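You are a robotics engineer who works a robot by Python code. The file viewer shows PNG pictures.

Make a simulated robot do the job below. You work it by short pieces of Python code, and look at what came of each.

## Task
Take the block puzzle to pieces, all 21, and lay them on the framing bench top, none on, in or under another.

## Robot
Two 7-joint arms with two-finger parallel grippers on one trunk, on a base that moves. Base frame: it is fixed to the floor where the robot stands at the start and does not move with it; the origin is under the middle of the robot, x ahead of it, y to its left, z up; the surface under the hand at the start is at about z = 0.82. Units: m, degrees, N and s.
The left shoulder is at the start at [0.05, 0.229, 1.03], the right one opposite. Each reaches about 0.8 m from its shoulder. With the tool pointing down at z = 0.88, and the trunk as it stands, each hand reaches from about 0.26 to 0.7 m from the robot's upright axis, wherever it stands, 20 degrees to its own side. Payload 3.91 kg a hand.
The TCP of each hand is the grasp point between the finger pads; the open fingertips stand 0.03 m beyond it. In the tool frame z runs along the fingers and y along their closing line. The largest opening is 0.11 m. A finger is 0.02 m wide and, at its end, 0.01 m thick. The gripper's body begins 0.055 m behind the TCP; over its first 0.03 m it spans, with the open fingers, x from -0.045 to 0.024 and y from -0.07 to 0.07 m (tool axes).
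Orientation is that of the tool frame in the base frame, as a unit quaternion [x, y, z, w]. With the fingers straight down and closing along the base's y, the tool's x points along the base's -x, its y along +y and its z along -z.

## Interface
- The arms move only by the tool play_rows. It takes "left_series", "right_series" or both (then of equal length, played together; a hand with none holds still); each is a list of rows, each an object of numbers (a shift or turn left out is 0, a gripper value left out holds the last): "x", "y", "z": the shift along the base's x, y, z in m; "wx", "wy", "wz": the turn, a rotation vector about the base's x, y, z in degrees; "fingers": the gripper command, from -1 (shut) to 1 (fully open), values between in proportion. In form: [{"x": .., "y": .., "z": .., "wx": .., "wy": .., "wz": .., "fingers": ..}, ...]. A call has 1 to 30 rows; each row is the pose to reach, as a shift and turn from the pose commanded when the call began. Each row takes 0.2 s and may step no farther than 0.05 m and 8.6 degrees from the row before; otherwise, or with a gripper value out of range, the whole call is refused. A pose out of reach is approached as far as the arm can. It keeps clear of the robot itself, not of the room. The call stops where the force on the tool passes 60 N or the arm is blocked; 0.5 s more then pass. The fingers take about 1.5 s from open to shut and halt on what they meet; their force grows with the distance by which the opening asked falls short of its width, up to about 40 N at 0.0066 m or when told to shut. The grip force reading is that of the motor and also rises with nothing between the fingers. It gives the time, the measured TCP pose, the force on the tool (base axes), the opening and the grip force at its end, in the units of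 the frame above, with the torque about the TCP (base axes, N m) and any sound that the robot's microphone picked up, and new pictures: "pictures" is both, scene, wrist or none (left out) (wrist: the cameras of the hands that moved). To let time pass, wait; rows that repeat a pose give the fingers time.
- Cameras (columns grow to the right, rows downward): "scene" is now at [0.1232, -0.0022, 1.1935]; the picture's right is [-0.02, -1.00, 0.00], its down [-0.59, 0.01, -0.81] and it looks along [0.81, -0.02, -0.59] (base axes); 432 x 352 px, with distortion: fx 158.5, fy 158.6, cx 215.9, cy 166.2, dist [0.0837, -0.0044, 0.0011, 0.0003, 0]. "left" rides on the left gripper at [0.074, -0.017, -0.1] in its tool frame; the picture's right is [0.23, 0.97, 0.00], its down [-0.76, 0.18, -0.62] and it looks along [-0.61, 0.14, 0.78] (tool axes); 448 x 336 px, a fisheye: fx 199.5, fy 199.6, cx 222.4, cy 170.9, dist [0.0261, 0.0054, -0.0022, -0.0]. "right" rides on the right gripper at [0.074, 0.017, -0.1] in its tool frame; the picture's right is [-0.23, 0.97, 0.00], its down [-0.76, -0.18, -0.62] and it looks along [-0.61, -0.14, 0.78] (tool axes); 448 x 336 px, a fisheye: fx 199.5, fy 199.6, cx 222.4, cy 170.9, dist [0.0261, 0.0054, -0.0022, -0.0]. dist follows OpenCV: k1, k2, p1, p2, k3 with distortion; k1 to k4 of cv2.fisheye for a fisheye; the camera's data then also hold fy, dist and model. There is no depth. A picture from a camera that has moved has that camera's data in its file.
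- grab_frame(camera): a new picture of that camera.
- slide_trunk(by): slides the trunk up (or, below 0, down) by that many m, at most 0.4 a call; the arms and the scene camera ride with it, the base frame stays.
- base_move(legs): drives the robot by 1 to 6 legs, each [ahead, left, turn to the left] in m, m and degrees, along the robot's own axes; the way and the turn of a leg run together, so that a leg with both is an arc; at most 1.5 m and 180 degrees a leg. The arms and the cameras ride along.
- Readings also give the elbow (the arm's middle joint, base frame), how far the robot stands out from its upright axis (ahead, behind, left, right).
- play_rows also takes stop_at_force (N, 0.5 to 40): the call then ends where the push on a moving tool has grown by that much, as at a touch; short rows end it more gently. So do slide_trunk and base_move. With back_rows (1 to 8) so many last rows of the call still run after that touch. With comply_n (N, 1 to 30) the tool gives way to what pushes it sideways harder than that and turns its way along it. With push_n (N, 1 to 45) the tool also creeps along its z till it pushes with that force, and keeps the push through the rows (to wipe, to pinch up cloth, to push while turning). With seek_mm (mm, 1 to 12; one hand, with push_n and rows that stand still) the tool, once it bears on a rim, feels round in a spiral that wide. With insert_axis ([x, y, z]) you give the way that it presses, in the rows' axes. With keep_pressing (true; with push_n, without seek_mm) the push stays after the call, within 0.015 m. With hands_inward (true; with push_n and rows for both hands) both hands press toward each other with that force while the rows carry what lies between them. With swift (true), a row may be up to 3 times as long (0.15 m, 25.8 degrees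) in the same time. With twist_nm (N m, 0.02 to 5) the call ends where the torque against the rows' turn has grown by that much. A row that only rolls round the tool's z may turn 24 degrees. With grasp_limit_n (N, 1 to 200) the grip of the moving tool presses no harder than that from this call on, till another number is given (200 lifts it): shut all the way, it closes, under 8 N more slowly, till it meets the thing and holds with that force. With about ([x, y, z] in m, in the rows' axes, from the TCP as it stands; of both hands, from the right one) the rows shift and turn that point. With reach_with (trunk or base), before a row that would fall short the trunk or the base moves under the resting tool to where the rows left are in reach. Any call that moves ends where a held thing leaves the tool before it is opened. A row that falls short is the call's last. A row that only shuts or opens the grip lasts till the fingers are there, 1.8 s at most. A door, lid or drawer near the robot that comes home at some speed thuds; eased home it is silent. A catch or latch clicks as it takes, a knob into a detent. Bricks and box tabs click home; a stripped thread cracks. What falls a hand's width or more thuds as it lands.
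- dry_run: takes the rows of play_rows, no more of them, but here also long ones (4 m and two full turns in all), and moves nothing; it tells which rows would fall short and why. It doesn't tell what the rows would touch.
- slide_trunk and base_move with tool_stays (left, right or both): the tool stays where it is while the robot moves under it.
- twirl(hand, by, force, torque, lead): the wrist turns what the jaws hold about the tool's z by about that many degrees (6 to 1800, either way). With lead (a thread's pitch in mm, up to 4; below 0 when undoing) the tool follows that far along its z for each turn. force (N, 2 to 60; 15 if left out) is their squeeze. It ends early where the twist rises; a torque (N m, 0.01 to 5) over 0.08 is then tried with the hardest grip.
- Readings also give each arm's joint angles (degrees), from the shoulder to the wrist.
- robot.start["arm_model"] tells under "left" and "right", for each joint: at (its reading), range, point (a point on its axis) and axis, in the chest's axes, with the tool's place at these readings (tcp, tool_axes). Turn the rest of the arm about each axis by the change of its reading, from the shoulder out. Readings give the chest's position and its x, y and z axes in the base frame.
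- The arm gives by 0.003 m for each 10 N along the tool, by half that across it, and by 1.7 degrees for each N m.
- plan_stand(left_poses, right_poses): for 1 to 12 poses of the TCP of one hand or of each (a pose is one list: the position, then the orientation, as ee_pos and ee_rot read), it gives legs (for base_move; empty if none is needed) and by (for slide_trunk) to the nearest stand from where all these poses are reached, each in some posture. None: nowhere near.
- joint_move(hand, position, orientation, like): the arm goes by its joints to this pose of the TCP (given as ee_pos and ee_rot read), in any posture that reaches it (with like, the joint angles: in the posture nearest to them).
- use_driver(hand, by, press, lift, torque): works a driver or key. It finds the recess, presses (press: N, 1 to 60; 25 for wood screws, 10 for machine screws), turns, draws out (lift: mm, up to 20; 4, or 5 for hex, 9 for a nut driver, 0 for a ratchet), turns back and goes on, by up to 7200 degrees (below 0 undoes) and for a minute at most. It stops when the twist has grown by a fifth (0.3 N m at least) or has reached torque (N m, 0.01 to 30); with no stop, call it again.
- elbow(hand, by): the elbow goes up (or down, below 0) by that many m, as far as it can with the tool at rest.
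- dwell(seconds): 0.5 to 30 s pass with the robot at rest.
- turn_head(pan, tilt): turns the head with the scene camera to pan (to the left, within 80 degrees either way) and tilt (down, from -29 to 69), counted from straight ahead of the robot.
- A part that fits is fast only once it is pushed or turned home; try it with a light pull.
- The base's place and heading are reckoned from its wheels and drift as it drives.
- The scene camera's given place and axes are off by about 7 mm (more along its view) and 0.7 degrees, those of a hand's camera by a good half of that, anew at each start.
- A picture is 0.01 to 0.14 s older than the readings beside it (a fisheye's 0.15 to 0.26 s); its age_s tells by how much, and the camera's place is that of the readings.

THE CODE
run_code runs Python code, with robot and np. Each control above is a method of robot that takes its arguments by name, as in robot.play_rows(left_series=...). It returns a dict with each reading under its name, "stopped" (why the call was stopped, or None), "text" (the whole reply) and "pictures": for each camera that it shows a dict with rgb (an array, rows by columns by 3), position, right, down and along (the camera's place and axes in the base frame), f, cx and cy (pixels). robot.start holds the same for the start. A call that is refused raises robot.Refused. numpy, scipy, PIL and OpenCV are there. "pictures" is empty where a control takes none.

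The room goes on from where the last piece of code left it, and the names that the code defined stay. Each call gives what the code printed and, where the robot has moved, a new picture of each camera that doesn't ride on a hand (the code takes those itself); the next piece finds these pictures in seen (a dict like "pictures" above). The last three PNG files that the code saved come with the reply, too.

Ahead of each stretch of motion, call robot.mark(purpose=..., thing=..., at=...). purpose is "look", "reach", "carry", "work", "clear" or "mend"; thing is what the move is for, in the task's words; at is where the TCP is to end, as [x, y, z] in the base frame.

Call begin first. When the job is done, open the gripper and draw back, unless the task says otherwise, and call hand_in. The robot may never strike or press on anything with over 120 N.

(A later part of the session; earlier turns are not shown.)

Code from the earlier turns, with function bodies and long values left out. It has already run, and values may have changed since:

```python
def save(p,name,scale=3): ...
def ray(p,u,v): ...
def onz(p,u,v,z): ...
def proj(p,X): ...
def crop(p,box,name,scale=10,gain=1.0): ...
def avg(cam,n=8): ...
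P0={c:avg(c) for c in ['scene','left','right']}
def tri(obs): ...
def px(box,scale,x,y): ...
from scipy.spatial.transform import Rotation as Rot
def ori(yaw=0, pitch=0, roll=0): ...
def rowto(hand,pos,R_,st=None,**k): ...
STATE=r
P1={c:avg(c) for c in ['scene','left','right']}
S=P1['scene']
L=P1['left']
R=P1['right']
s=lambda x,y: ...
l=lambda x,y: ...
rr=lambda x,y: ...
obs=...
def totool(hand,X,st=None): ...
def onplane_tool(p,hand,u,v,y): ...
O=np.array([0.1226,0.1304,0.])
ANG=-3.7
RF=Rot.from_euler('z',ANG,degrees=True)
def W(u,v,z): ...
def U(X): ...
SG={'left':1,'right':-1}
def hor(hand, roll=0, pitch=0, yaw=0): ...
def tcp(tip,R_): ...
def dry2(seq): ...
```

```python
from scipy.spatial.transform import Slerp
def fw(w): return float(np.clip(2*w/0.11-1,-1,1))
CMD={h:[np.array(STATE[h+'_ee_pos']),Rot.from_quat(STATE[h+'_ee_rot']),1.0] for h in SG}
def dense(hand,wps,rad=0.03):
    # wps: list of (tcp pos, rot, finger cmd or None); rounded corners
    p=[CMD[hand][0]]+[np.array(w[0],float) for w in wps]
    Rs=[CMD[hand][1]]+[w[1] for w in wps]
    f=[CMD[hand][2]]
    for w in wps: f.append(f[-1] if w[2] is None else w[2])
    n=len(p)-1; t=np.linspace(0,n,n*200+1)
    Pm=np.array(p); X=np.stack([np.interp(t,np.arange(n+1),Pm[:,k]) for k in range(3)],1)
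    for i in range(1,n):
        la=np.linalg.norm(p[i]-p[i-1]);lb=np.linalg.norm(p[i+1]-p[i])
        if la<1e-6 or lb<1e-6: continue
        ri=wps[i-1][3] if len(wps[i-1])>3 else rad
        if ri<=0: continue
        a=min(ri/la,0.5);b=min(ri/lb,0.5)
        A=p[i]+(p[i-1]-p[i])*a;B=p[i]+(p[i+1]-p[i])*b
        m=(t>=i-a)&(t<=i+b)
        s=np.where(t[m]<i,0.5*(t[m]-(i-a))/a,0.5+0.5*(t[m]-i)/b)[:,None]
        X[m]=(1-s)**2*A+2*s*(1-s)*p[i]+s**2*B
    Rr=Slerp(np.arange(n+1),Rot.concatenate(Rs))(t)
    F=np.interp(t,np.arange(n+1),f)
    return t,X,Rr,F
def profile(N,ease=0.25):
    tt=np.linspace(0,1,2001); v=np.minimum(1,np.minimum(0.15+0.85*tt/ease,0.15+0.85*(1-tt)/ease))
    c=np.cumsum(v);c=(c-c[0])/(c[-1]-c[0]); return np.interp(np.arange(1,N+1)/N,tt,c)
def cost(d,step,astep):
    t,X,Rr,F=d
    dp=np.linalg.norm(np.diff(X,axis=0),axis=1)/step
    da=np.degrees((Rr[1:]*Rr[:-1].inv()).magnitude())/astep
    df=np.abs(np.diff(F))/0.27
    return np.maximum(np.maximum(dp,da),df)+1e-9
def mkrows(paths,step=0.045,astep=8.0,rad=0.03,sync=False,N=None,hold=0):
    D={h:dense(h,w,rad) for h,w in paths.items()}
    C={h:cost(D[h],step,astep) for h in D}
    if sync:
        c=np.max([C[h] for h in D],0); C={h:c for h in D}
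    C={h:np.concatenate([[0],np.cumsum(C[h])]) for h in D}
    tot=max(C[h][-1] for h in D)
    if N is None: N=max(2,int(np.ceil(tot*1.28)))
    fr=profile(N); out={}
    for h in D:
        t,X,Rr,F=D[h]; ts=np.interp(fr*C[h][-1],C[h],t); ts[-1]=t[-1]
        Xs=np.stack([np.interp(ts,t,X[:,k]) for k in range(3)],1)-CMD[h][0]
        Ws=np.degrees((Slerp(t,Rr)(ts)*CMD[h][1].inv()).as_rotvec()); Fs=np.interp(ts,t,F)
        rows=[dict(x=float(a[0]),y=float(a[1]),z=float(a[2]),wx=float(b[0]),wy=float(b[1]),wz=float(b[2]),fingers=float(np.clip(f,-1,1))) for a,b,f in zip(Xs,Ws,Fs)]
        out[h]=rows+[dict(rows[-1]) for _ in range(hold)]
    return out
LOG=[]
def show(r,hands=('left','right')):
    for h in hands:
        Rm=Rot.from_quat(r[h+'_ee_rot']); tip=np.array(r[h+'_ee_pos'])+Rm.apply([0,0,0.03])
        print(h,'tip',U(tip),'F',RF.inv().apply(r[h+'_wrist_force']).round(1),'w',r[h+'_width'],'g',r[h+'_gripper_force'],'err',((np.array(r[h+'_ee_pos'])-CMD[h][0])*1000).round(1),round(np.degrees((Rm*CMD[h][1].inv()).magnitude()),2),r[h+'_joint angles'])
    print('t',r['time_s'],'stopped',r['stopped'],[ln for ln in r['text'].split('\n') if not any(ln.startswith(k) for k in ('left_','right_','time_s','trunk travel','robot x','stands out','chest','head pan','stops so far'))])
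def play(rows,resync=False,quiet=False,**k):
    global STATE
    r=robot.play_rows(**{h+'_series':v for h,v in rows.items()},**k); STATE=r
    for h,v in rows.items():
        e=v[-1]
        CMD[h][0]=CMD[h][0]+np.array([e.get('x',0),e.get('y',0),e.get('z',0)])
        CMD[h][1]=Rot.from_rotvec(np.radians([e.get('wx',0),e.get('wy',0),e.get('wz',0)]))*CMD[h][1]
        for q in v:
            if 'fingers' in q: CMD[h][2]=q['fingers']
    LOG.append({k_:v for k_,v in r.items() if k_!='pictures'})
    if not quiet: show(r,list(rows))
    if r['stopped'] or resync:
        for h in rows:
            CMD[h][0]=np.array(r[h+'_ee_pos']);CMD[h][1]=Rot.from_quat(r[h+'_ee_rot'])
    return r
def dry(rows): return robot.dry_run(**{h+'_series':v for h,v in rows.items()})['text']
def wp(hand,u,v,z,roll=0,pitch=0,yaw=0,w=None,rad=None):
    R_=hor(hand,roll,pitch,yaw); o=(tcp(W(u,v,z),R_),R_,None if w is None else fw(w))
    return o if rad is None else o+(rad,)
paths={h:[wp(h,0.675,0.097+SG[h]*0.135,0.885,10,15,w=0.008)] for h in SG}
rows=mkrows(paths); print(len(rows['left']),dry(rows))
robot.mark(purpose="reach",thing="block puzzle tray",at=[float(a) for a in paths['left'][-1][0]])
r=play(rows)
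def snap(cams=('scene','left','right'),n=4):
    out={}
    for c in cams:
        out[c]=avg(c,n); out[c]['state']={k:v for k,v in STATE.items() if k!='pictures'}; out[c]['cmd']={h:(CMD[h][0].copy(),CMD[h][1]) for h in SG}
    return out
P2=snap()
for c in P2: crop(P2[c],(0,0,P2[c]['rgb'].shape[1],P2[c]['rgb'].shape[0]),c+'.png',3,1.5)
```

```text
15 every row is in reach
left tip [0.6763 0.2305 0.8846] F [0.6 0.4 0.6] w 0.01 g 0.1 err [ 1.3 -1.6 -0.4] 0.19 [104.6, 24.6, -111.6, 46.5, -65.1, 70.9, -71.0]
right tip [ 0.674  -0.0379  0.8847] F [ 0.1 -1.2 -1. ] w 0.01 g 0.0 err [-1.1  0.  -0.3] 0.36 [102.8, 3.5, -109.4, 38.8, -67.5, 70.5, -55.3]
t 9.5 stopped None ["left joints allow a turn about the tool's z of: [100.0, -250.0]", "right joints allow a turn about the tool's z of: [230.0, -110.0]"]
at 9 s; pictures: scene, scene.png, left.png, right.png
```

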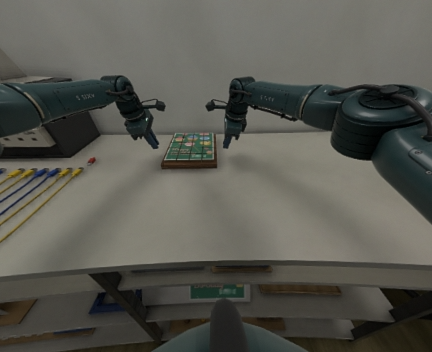

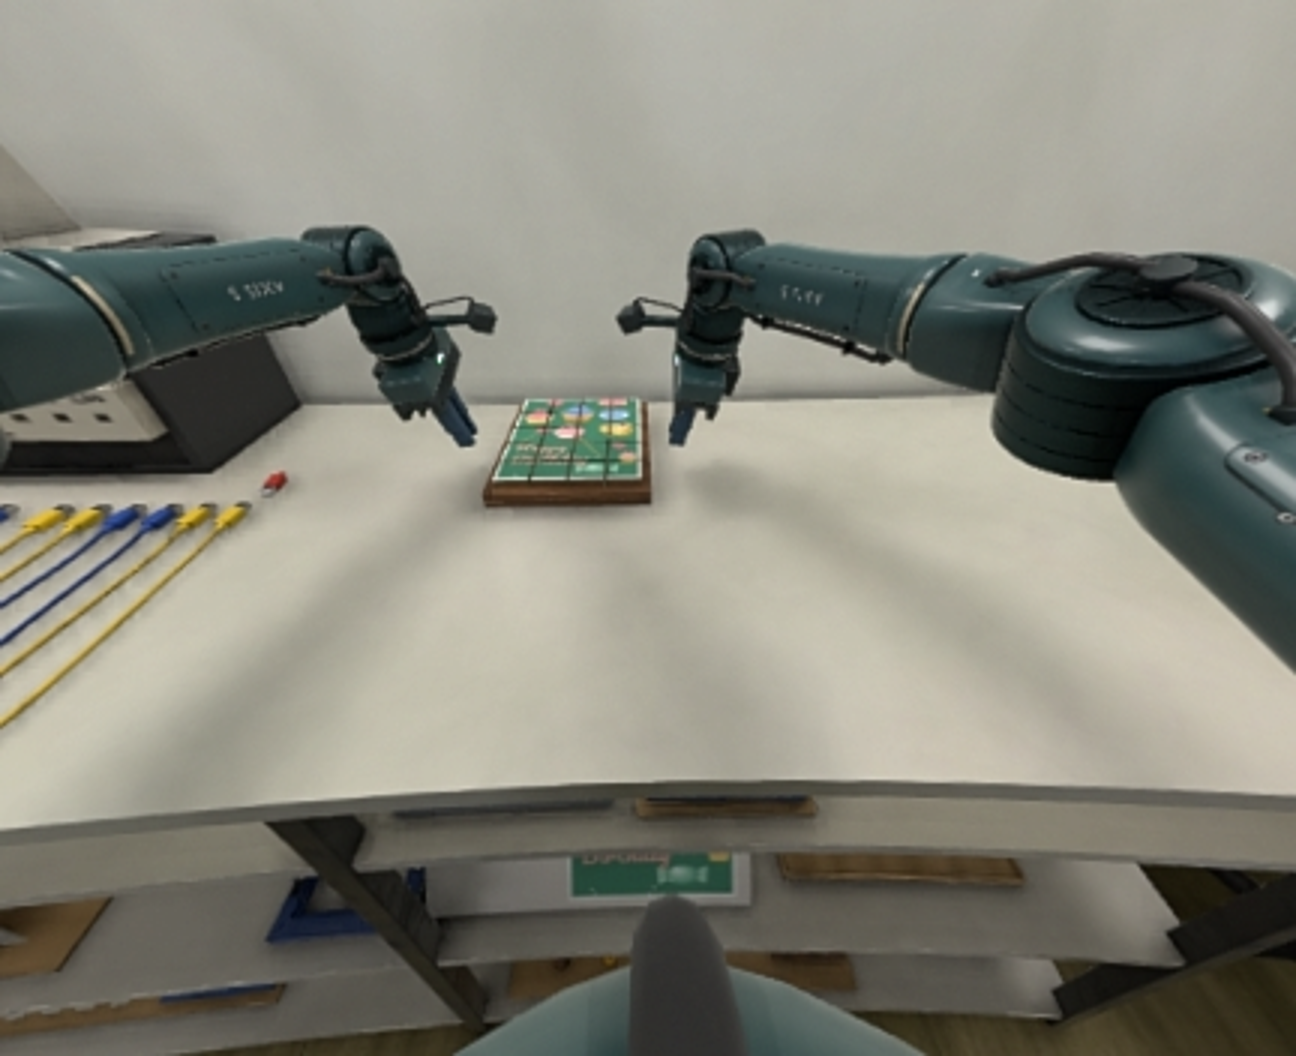

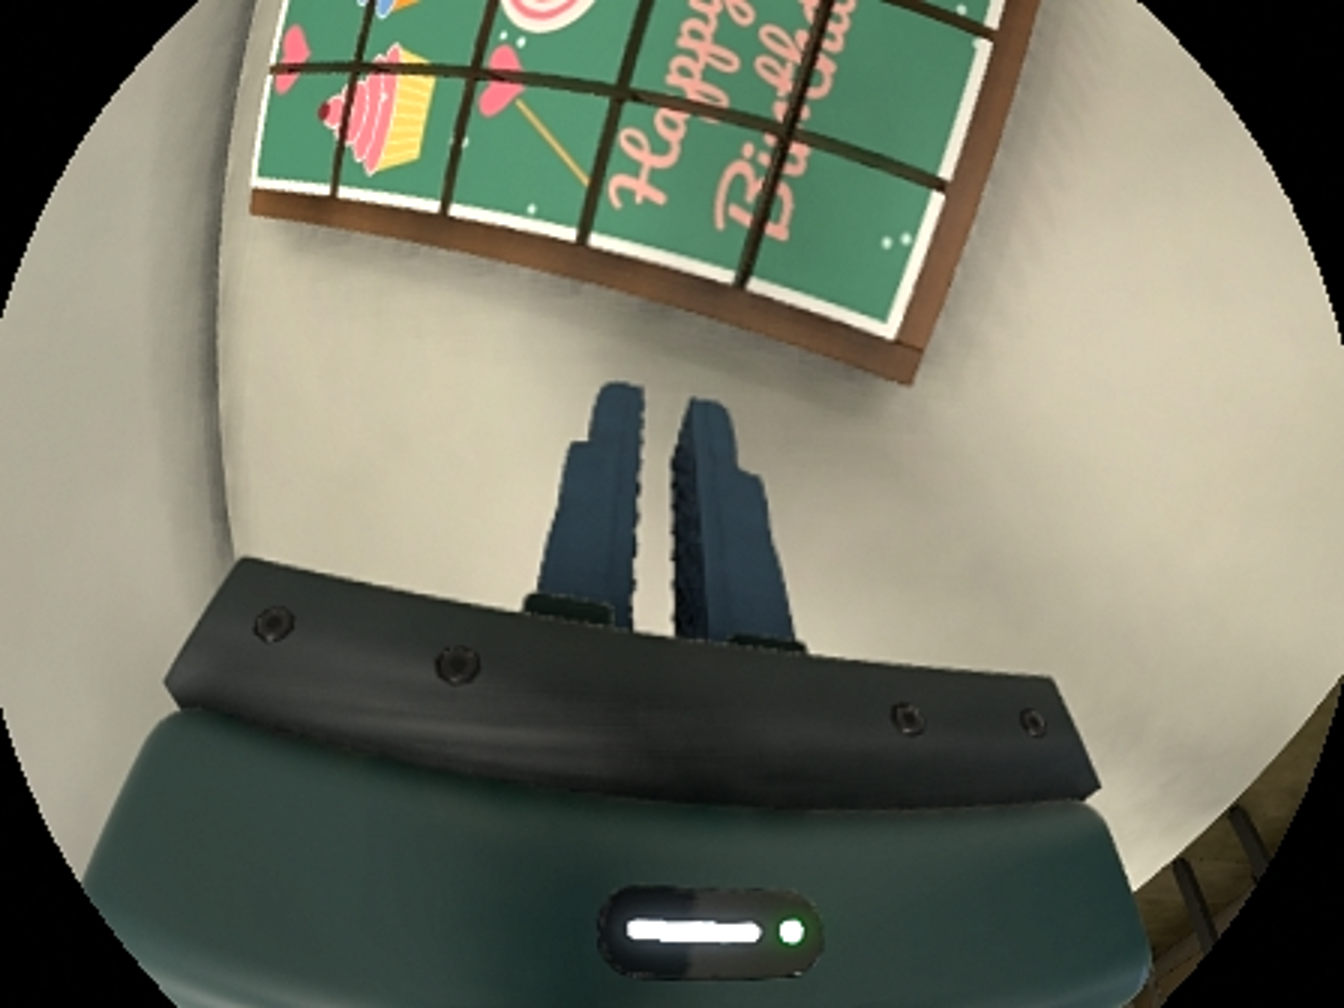

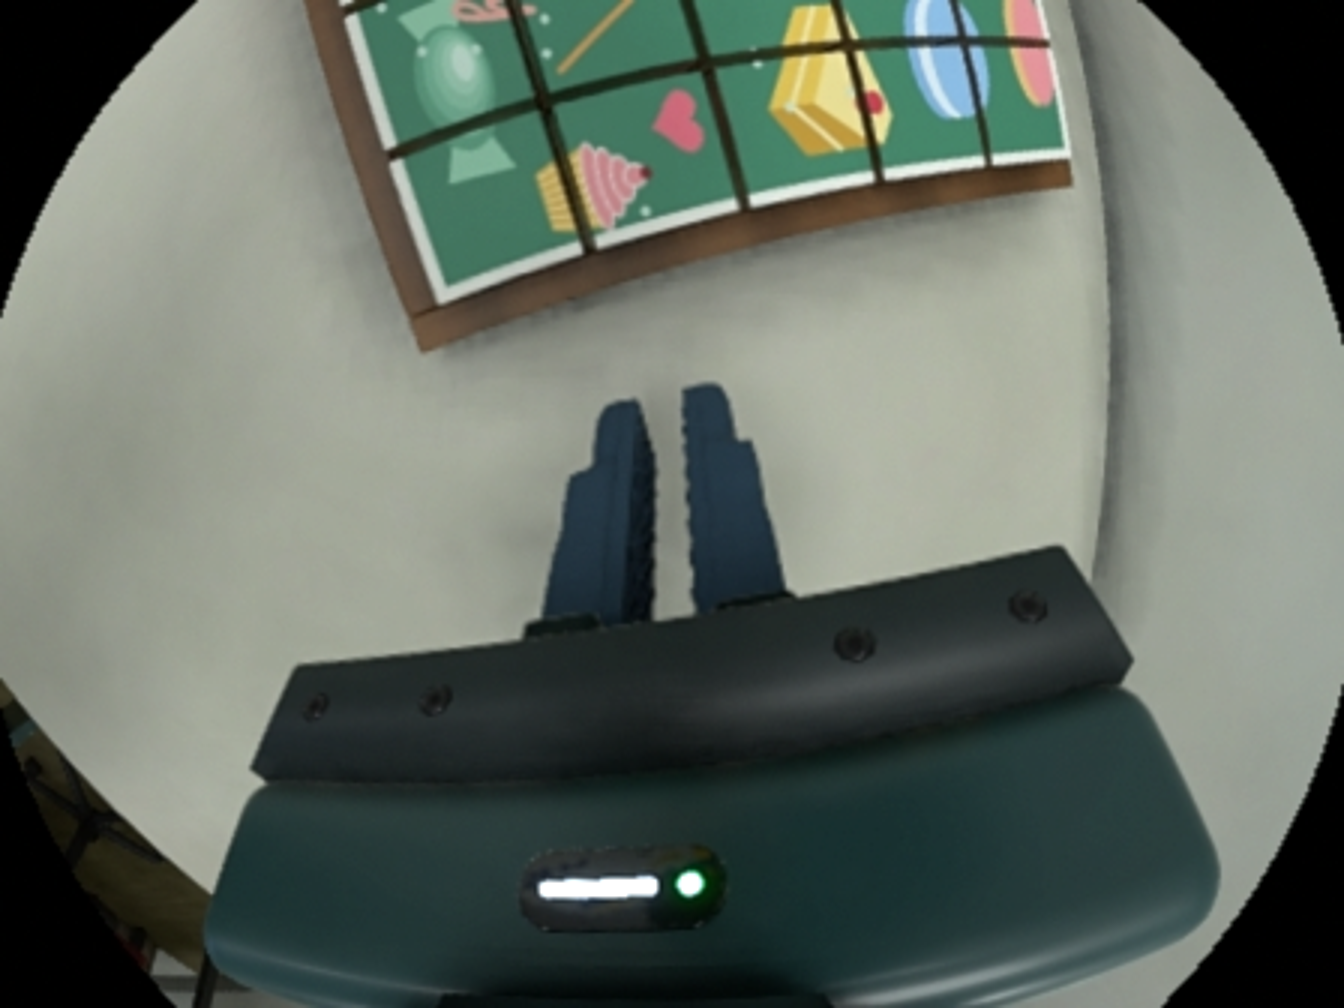

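```python
from scipy.optimize import least_squares
p3=lambda x,y:((x+.5)/3-.5,(y+.5)/3-.5)
# mount estimates from given data
def mount(p,hand,st):
    Rt=Rot.from_quat(st[hand+'_ee_rot'])
    M=np.stack([p['right'],p['down'],p['along']],1)
    return Rt.inv().apply(np.array(p['position'])-np.array(st[hand+'_ee_pos'])), Rt.inv()*Rot.from_matrix(M)
st1=[q for q in [LOG[0]]][0]
ST1={'left_ee_pos':[0.6053, 0.3918, 1.1276],'left_ee_rot':[0.027, 1.0, 0.0, 0.001],'right_ee_pos':[0.5221, 0.0114, 1.1498],'right_ee_rot':[0.028, 1.0, 0.0, 0.001]}
MN={}
for h in SG:
    ms=[mount(P0[h],h,robot.start),mount(P1[h],h,ST1),mount(P2[h],h,P2[h]['state'])]
    for m in ms: print(h,m[0],m[1].as_rotvec(degrees=True))
    MN[h]=(np.mean([m[0] for m in ms],0),Rot.concatenate([m[1] for m in ms]).mean())
```

```text
left [ 0.0736 -0.0173 -0.1023] [-32.4525 -25.8902  73.7326]
left [ 0.0727 -0.017  -0.0998] [-32.3699 -25.7465  73.8642]
left [ 0.0737 -0.0169 -0.1009] [-32.4791 -25.7816  73.8742]
right [ 0.0722  0.0182 -0.101 ] [-27.3682 -34.4587  98.7   ]
right [ 0.0748  0.0188 -0.1009] [-27.2749 -34.5139  98.7986]
right [ 0.0753  0.0162 -0.1011] [-27.3533 -34.7039  98.7248]
at 9 s; pictures: none, as the robot has not moved
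```

```python
for h in SG:
    c=P2[h]['cmd'][h]; print(h,'mount vs cmd',c[1].inv().apply(P2[h]['position']-c[0]))
MN={'left':(np.array([0.0738,-0.017,-0.1005]),MN['left'][1]),'right':(np.array([0.0742,0.0173,-0.1005]),MN['right'][1])}
def corr(p,d):
    M=Rot.from_matrix(np.stack([p['right'],p['down'],p['along']],1))
    q=dict(p); q['position']=np.array(p['position'])+M.apply(d[:3]); M2=(M*Rot.from_rotvec(d[3:6])).as_matrix()
    q['right'],q['down'],q['along']=M2[:,0],M2[:,1],M2[:,2]; return q
def toolcam(h,p):
    q=dict(p); q['position']=MN[h][0]; M=MN[h][1].as_matrix(); q['right'],q['down'],q['along']=M[:,0],M[:,1],M[:,2]; return q
# model point codes
def mp(g,code):
    cu,cv,yaw,p,b,zt,zr,zb,ow=g
    k=code[0]
    if k=='g':
        i,j=code[1:] # grid line indexes: i 0..5 front->far, j 0..4 left->right
        a=(i-2.5)*p; c=(2-j)*p
        if i==0:a+=(p-b)/2
        if i==5:a-=(p-b)/2
        if j==0:c-=(p-b)/2
        if j==4:c+=(p-b)/2
        z=zt
    else:
        a=code[1]*(2.5*p+ow); c=code[2]*(2*p+ow); z=zr if k=='r' else zb
    return W(cu+a*np.cos(yaw)-c*np.sin(yaw),cv+a*np.sin(yaw)+c*np.cos(yaw),z)
OBS=[]
def add(cam,p,code,uv,sig=0.5,tray=0): OBS.append((cam,p,code,np.array(uv),sig,tray))
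for code,xy in [(('g',1,1),(790,131)),(('g',2,1),(620,94)),(('g',3,1),(476,74)),(('g',4,1),(357,68)),(('g',1,0),(741,285)),(('g',2,0),(584,243)),(('g',3,0),(444,211)),(('g',4,0),(334,194)),(('g',0,0),(893,338)),(('g',5,0),(251,187)),(('g',0,1),(946,190)),(('g',0,2),(996,33)),(('g',5,1),(270,69)),(('r',-1,1),(911,386)),(('r',1,1),(250,214))]:
    add('left',P2['left'],code,p3(*xy))
for code,xy in [(('g',1,3),(544,103)),(('g',2,3),(704,64)),(('g',3,3),(847,46)),(('g',4,3),(965,41)),(('g',1,4),(591,250)),(('g',2,4),(746,206)),(('g',3,4),(881,181)),(('g',4,4),(988,165)),(('g',0,4),(440,304)),(('g',5,4),(1070,156)),(('g',0,3),(390,156)),(('g',0,2),(343,12)),(('g',5,3),(1051,44)),(('r',-1,-1),(423,352)),(('r',1,-1),(1072,185))]:
    add('right',P2['right'],code,p3(*xy))
cd={'blkFL':('g',0,0),'blkFR':('g',0,4),'rimFL':('r',-1,1),'rimFR':('r',-1,-1),'botFL':('b',-1,1),'botFR':('b',-1,-1)}
for k,o in obs.items():
    for cam,(p,a,b) in zip(['scene','left','right'],o): add(cam,p,cd[k],(a,b))
for code,xy in [(('g',0,1),(390,628)),(('g',0,2),(622,625)),(('g',0,3),(842,618)),(('g',5,0),(365,143)),(('g',5,4),(1052,135))]: add('scene',S,code,s(*xy)[1:])
for code,xy in [(('g',1,0),(953,558)),(('g',2,0),(942,748)),(('g',3,0),(930,908)),(('g',4,0),(922,1060)),(('g',0,3),(277,243))]: add('left',L,code,l(*xy)[1:])
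for code,xy in [(('g',1,4),(213,572)),(('g',2,4),(222,748)),(('g',0,3),(435,350)),(('g',1,3),(430,540)),(('g',2,3),(428,708)),(('g',3,3),(425,865))]: add('right',R,code,rr(*xy)[1:])
FO=[('left',(1,-0.005),p3(643,386)),('left',(1,0.005),p3(696,398)),('right',(1,-0.005),p3(636,400)),('right',(1,0.005),p3(683,388)),
    ('right',(1,-0.055),px((110,135),14,592,177)),('right',(-1,-0.055),px((110,135),14,712,425)),('right',(1,0.055),px((280,105),13,183,172)),('right',(-1,0.055),px((280,105),13,188,450)),
    ('left',(1,-0.055),p3(440,352)),('left',(-1,-0.055),p3(438,418)),('left',(1,0.055),p3(876,441)),('left',(-1,0.055),p3(849,497))]
CI={'scene':0,'left':1,'right':2}
def res(x):
    g=x[:9]; D=x[9:27].reshape(3,6); hw,zt=x[27:29]; out=[]
    for cam,p,code,uv,sig,tr in OBS:
        out+=list((proj(corr(p,D[CI[cam]]),mp(g,code))[0]-uv)/sig)
    for h,(sx,y),uv in FO:
        out+=list((proj(corr(toolcam(h,P2[h]),D[CI[h]]),[sx*hw,y,zt])[0]-uv)/0.8)
    out+=list(D[0,:3]/0.006)+list(D[0,3:]/np.radians(0.6))
    for i in (1,2): out+=list(D[i,:3]/0.003)+list(D[i,3:]/np.radians(0.35))
    out+=[(zt-0.03)/0.0006,(hw-0.0095)/0.001]
    return np.array(out)
x0=np.r_[0.737,0.097,0,0.047,0.044,0.856,0.844,0.824,0.011,np.zeros(18),0.0095,0.03]
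sol=least_squares(res,x0,x_scale=0.001,loss='soft_l1')
x=sol.x; cov=np.linalg.inv(sol.jac.T@sol.jac)
print(x[:9],np.sqrt(np.diag(cov))[:9]); print(x[9:27].reshape(3,6)*[1000,1000,1000,57.3,57.3,57.3],x[27:]); print(np.sqrt(np.mean(res(x)**2)),np.abs(res(x)).max())
DC={c:x[9:27].reshape(3,6)[i] for c,i in CI.items()}; G=x[:9].copy()
```

```text
left mount vs cmd [ 0.0749 -0.0184 -0.0999]
right mount vs cmd [ 0.0746  0.0148 -0.1015]
[0.7412 0.1026 0.0058 0.0479 0.0426 0.8501 0.8381 0.8185 0.0098] [0.0004 0.0002 0.0013 0.0002 0.0004 0.001  0.0011 0.0015 0.0003]
[[-4.3607  0.2496  2.3753 -0.7869 -0.1279  0.2314]
 [ 1.3409 -1.0582  4.329  -0.21    0.3821  0.3488]
 [-0.597   0.0269  0.4208 -0.0632  0.3538 -0.1763]] [0.0093 0.0299]
0.7516596807350883 3.7233625821085425
at 9 s; pictures: none, as the robot has not moved
```

```python
cv_=0.1023
paths={h:[wp(h,0.68,cv_+SG[h]*0.125,0.845,10,15),wp(h,0.68,cv_+SG[h]*0.1175,0.8295,10,15)] for h in SG}
rows=mkrows(paths,step=0.018,rad=0.01); print(len(rows['left']),dry(rows))
robot.mark(purpose="reach",thing="block puzzle tray",at=[float(a) for a in paths['left'][-1][0]])
r=play(rows)
P3=snap()
for c in ('left','right'): crop(P3[c],(60,0,388,220),c+'.png',4,1.5)
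```

```text
5 every row is in reach
left tip [0.6825 0.2202 0.8312] F [0.6 0.5 0.1] w 0.01 g 0.1 err [2.5 0.2 1.7] 0.08 [99.1, 23.4, -111.9, 46.1, -66.6, 65.5, -70.4]
right tip [ 0.68   -0.0147  0.8305] F [-0.9  0.9  0.1] w 0.01 g 0.0 err [-0.   0.3  1. ] 0.44 [96.4, -1.3, -110.1, 32.9, -69.1, 66.4, -56.2]
t 10.8 stopped None ["left joints allow a turn about the tool's z of: [100.0, -250.0]", "right joints allow a turn about the tool's z of: [230.0, -110.0]"]
at 11 s; pictures: scene, left.png, right.png
```

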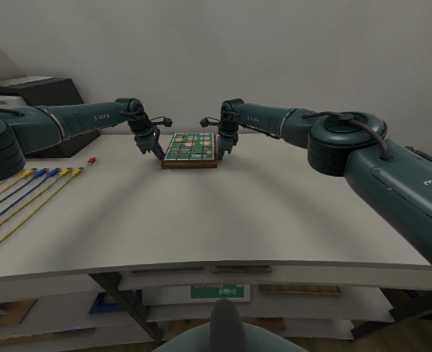

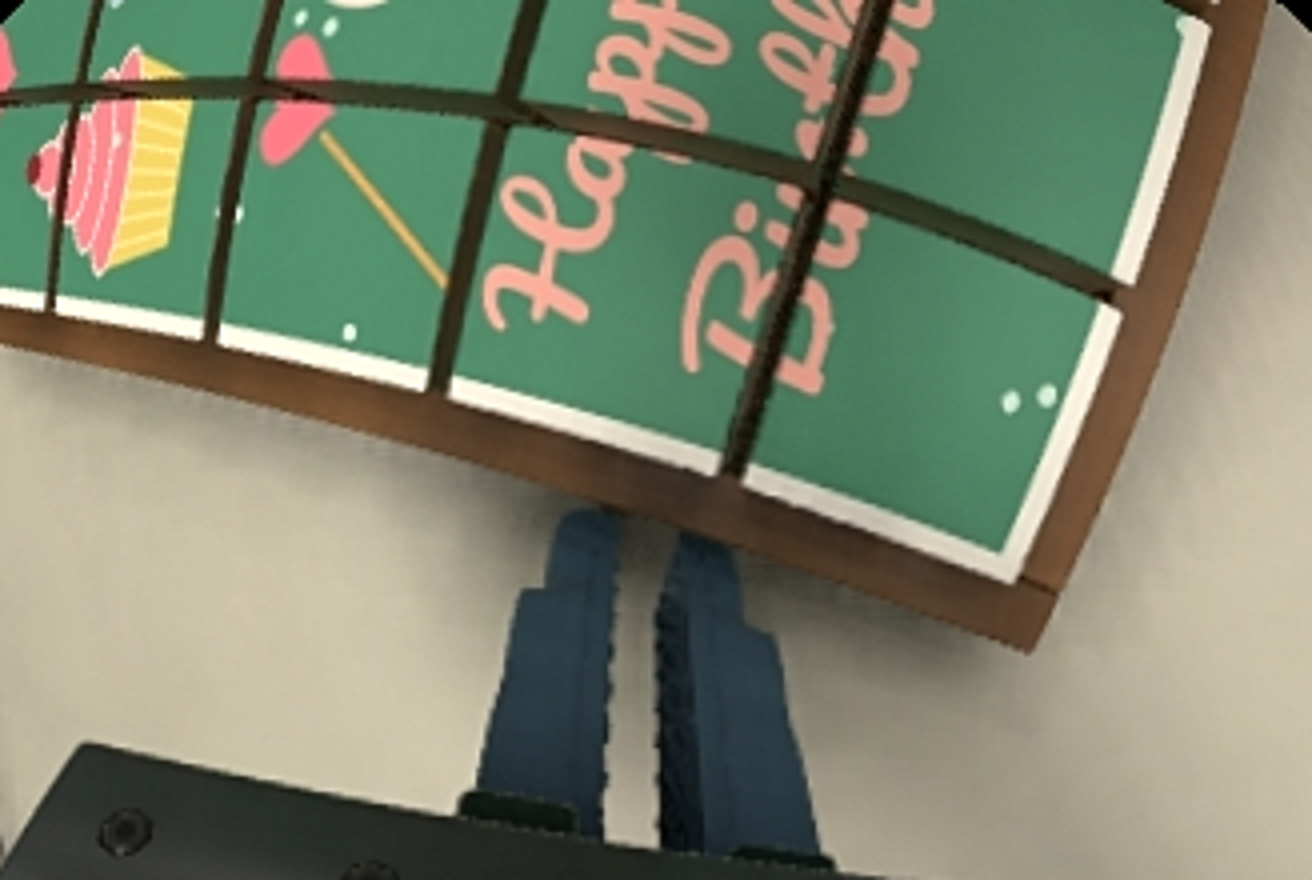

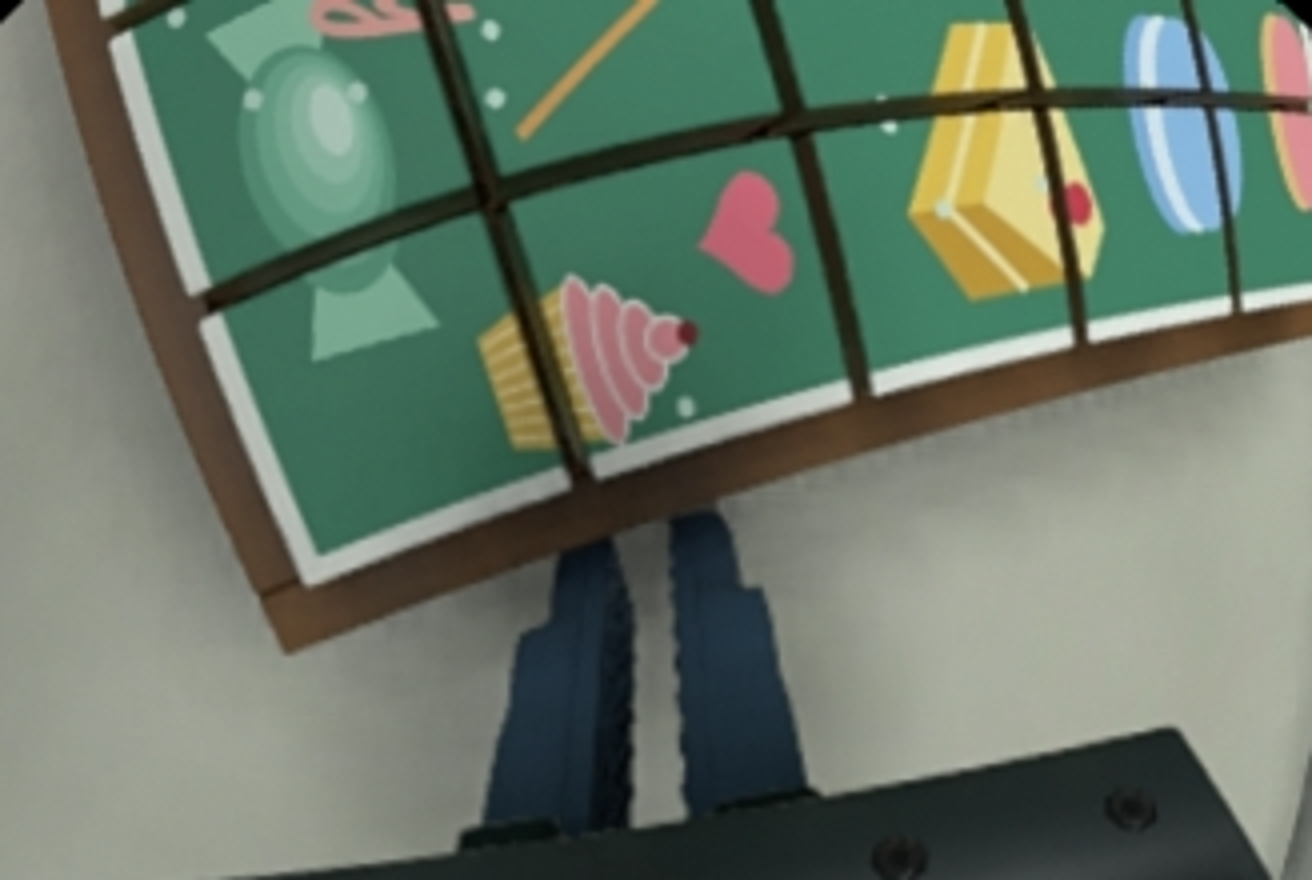

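```python
b4=(60,0)
for code,xy in [(('g',1,1),(826,184)),(('g',2,1),(505,108)),(('g',3,1),(255,88)),(('g',4,1),(83,92)),(('g',1,0),(729,479)),(('g',2,0),(436,393)),(('g',3,0),(209,341)),(('g',4,0),(50,313)),(('g',0,0),(1015,583)),(('g',0,1),(1127,301)),(('r',-1,1),(1032,655))]:
    add('left',P3['left'],code,px(b4,4,*xy))
for code,xy in [(('g',1,3),(489,195)),(('g',2,3),(796,120)),(('g',3,3),(1038,98)),(('g',4,3),(1206,98)),(('g',1,4),(584,482)),(('g',2,4),(864,396)),(('g',3,4),(1081,344)),(('g',4,4),(1237,311)),(('g',0,4),(308,587)),(('g',0,3),(195,308)),(('g',0,2),(107,30)),(('r',-1,-1),(288,655))]:
    add('right',P3['right'],code,px(b4,4,*xy))
sol=least_squares(res,x,x_scale=0.001,loss='soft_l1');x=sol.x
print(x[:9]); print(x[9:27].reshape(3,6)*[1000,1000,1000,57.3,57.3,57.3],x[27:]); print(np.sqrt(np.mean(res(x)**2)),np.abs(res(x)).max())
for h in SG:
    c=P3[h]['cmd'][h]; print(h,'mount vs cmd',c[1].inv().apply(P3[h]['position']-c[0]),mount(P3[h],h,P3[h]['state'])[0])
robot.mark(purpose="carry",thing="block puzzle tray",at=[float(a) for a in wp('left',0.465,0.135,0.8295,10,15)[0]])
still=lambda n:{h:[dict(x=0,y=0,z=0) for _ in range(n)] for h in SG}
r=play(still(5),push_n=12,hands_inward=True)
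print(r['text'])
```

```text
[0.7412 0.1026 0.0063 0.0477 0.0429 0.851  0.8391 0.8195 0.0101]
[[-4.2556 -0.2626  2.3267 -0.7607 -0.1384  0.2205]
 [ 1.4285 -1.0402  4.1108 -0.1905  0.3721  0.1905]
 [-1.0565  0.0497  0.3037 -0.0393  0.415   0.0123]] [0.0093 0.0299]
0.8074543552750878 3.708497475826178
left mount vs cmd [ 0.0731 -0.0189 -0.1012] [ 0.0732 -0.016  -0.1002]
right mount vs cmd [ 0.0735  0.0164 -0.1014] [ 0.0737  0.0165 -0.0999]
left tip [0.6814 0.219  0.83  ] F [-0.3 12.5 -0.1] w 0.01 g 0.1 err [ 1.4 -1.4  0.6] 1.07 [99.3, 22.8, -112.4, 46.3, -67.5, 65.5, -69.1]
right tip [ 0.6807 -0.0134  0.8286] F [ -0.2 -12.3  -0.1] w 0.0096 g 0.1 err [ 0.8  2.2 -0.8] 0.88 [96.1, -3.1, -110.4, 30.2, -69.5, 67.4, -56.6]
t 12.0 stopped None ["left joints allow a turn about the tool's z of: [100.0, -250.0]", "right joints allow a turn about the tool's z of: [230.0, -110.0]"]
time_s: 12.0
left_ee_pos: [0.8093, 0.31, 0.8586]
left_ee_rot: [-0.687, 0.711, -0.148, 0.032]
left_wrist_force: [0.5, 12.5, -0.1]
left_mean force: [0.19, 8.69, 0.39]
left_ft_torque: [0.36, -0.05, -0.02]
left_width: 0.01
left_gripper_force: 0.1
left_joint angles: [99.3, 22.8, -112.4, 46.3, -67.5, 65.5, -69.1]
left_elbow: [0.4825, 0.4431, 1.0706]
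right_ee_pos: [0.7929, 0.069, 0.8572]
right_ee_rot: [0.73, 0.666, 0.148, 0.042]
right_wrist_force: [-1.0, -12.3, -0.1]
right_mean force: [-0.66, -9.07, 0.22]
right_ft_torque: [-0.34, 0.04, -0.02]
right_width: 0.0096
right_gripper_force: 0.1
right_joint angles: [96.1, -3.1, -110.4, 30.2, -69.5, 67.4, -56.6]
right_elbow: [0.47, -0.0812, 1.057]
left joints allow a turn about the tool's z of: [100.0, -250.0]
right joints allow a turn about the tool's z of: [230.0, -110.0]
trunk travel left (down, up): [-0.25, 0.253]
robot x, y, heading: [0.1226, 0.1305, -3.1]
stands out: [0.715, 0.295, 0.4, 0.295]
chest position: [0.1223, 0.1328, 1.0319]
chest axes: [[0.9984, -0.0563, 0.0001], [0.0563, 0.9984, 0.0], [-0.0001, 0.0, 1.0]]
head pan, tilt: [-1.3, 36.2]
stops so far: 1
at 12 s; pictures: scene
```

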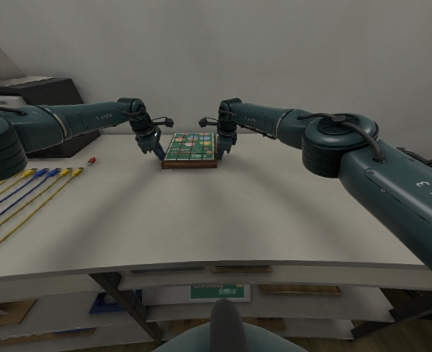

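```python
def shiftrows(pts,step=0.03,rad=0.02,hold=0,N=None):
    # same shift for both hands; pts are (du,dv,dz) from the present pose
    paths={h:[(CMD[h][0]+RF.apply(p_),CMD[h][1],None) for p_ in pts] for h in SG}
    rows=mkrows(paths,step=step,rad=rad,hold=hold,N=N)
    for h in rows:
        for q in rows[h]:
            for k in ('fingers','wx','wy','wz'): q.pop(k)
    return rows
rows=shiftrows([(-0.215,-0.1,0)],step=0.025); print(len(rows['left']),dry(rows))
robot.mark(purpose="carry",thing="block puzzle tray",at=[float(a) for a in CMD['left'][0]+RF.apply([-0.215,-0.1,0])])
r=play(rows,push_n=12,hands_inward=True)
P4=snap()
for c in ('left','right'): crop(P4[c],(60,0,388,220),c+'.png',4,1.5)
crop(P4['scene'],(130,110,310,260),'scene.png',7,1.5)
```

```text
13 every row is in reach
left tip [0.4653 0.0971 0.8285] F [ 0.3 -0.4 -0.2] w 0.01 g 0.1 err [ -1.2 -22.7  -1. ] 0.15 [114.7, 34.7, -117.9, 112.3, -88.3, 56.9, -13.2]
right tip [ 0.4634 -0.091   0.829 ] F [ 0.2  0.6 -0.7] w 0.0097 g 0.0 err [-0.1 24.2 -0.5] 0.35 [115.8, 35.3, -119.3, 113.4, -88.6, 55.9, -12.0]
t 15.0 stopped None ["left joints allow a turn about the tool's z of: [150.0, -190.0]", "right joints allow a turn about the tool's z of: [190.0, -160.0]"]
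at 15 s; pictures: scene, left.png, right.png, scene.png
```

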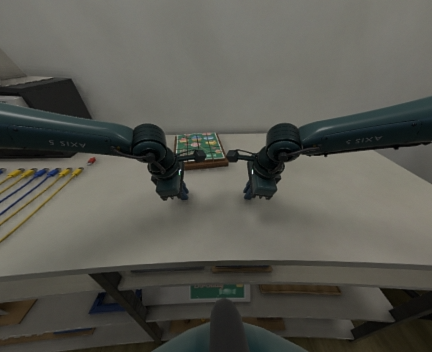

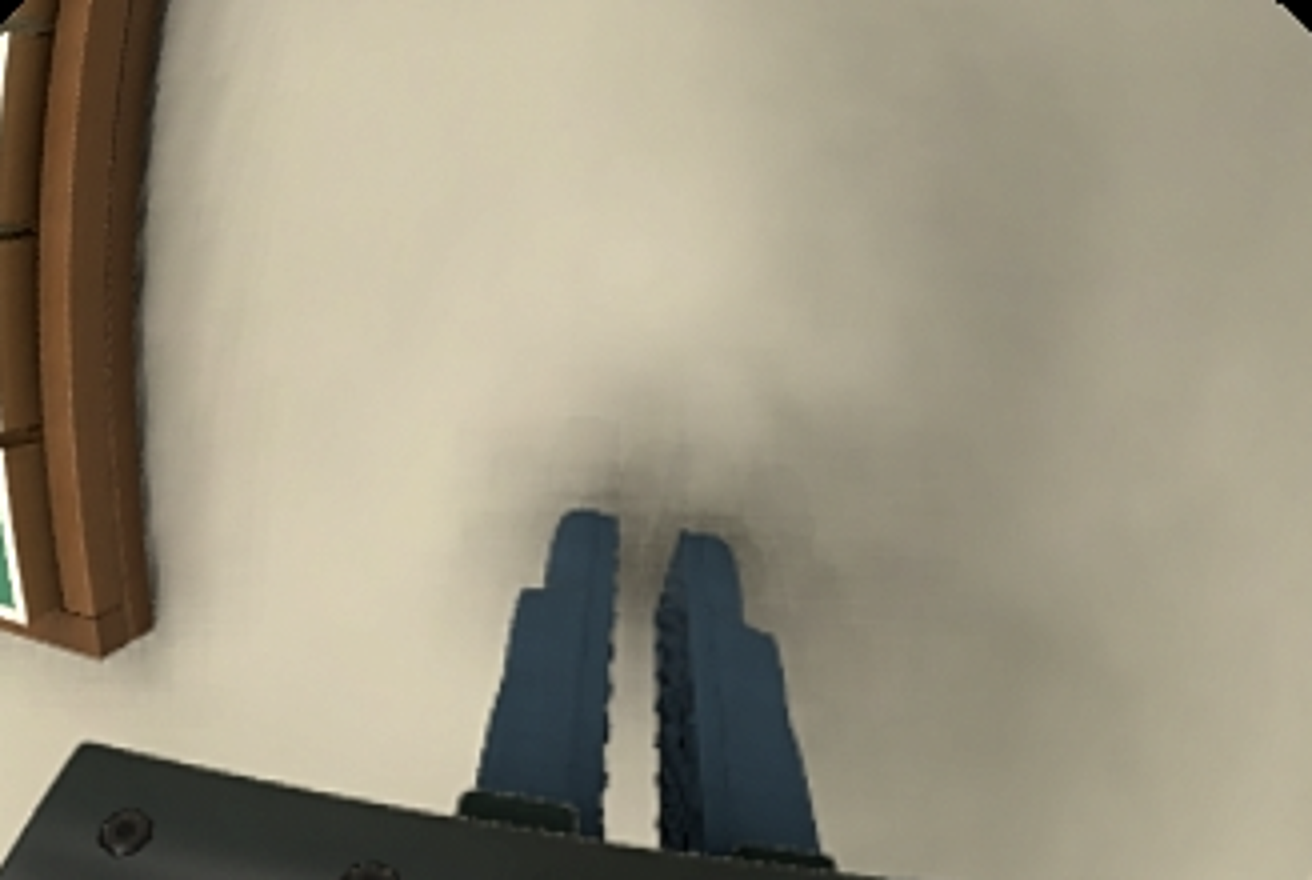

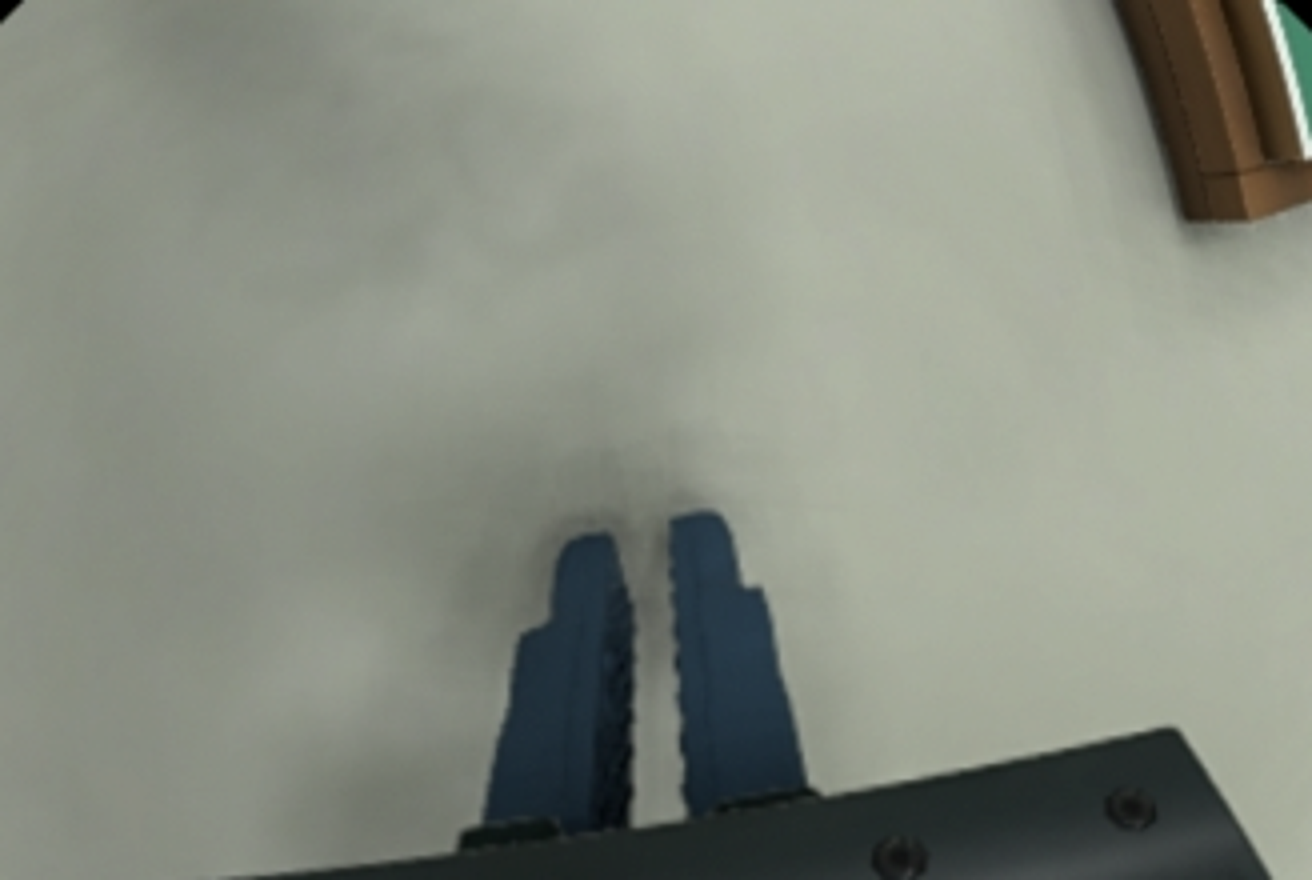

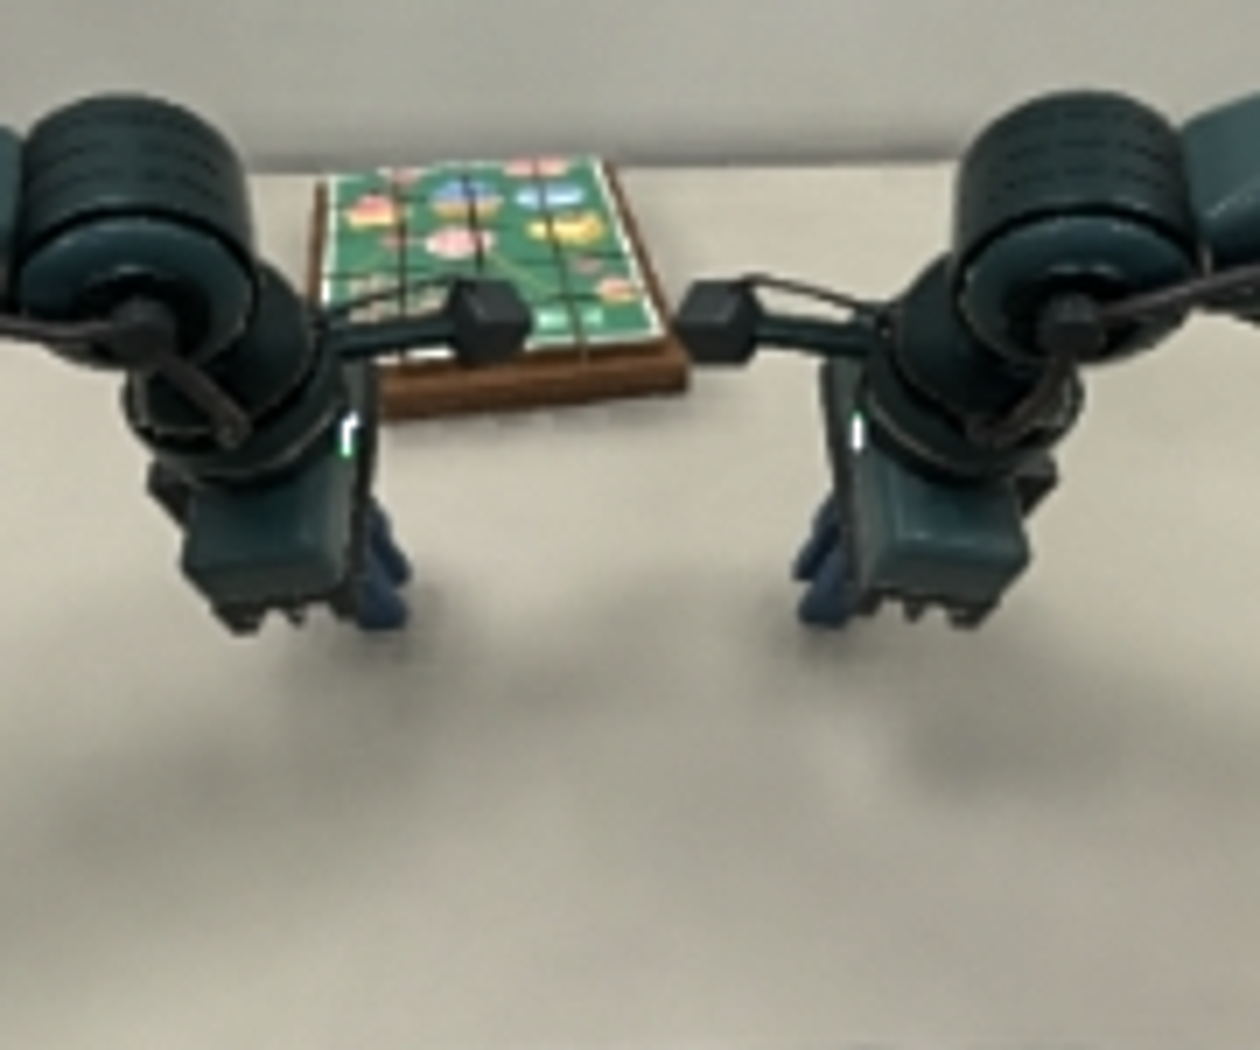

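```python
DC={c:x[9:27].reshape(3,6)[i] for c,i in CI.items()}; G=x[:9].copy()
for c in ('left','right'): crop(P4[c],(0,0,448,336),c+'.png',3,1.5)
CP=lambda PP,c:corr(PP[c],DC[c])
print(U(onz(CP(P4,'left'),*px(b4,4,103,660),G[6])),U(onz(CP(P4,'right'),*px(b4,4,1250,222),G[6])))
print(U(onz(CP(P4,'left'),*px(b4,4,153,628),G[7])),U(onz(CP(P4,'right'),*px(b4,4,1185,220),G[7])))
print(STATE['text'])
```

```text
[0.5904 0.1594 0.8391] [ 0.621  -0.0484  0.8391]
[0.5903 0.1583 0.8195] [ 0.6192 -0.0476  0.8195]
time_s: 15.0
left_ee_pos: [0.5857, 0.2028, 0.857]
left_ee_rot: [-0.684, 0.712, -0.155, 0.026]
left_wrist_force: [0.3, -0.4, -0.2]
left_ft_torque: [0.02, -0.01, 0.02]
left_width: 0.01
left_gripper_force: 0.1
left_joint angles: [114.7, 34.7, -117.9, 112.3, -88.3, 56.9, -13.2]
left_elbow: [0.4389, 0.5042, 1.1345]
right_ee_pos: [0.571, 0.0051, 0.8575]
right_ee_rot: [0.728, 0.667, 0.155, 0.036]
right_wrist_force: [0.2, 0.6, -0.7]
right_ft_torque: [-0.01, -0.01, 0.0]
right_width: 0.0097
right_gripper_force: 0.0
right_joint angles: [115.8, 35.3, -119.3, 113.4, -88.6, 55.9, -12.0]
right_elbow: [0.3906, -0.2789, 1.1347]
left joints allow a turn about the tool's z of: [150.0, -190.0]
right joints allow a turn about the tool's z of: [190.0, -160.0]
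trunk travel left (down, up): [-0.25, 0.253]
robot x, y, heading: [0.1226, 0.1304, -3.1]
stands out: [0.499, 0.295, 0.46, 0.463]
chest position: [0.1223, 0.1329, 1.0319]
chest axes: [[0.9984, -0.0563, 0.0001], [0.0563, 0.9984, 0.0], [-0.0001, 0.0, 1.0]]
head pan, tilt: [-1.3, 36.2]
stops so far: 1
at 15 s; pictures: left.png, right.png
```

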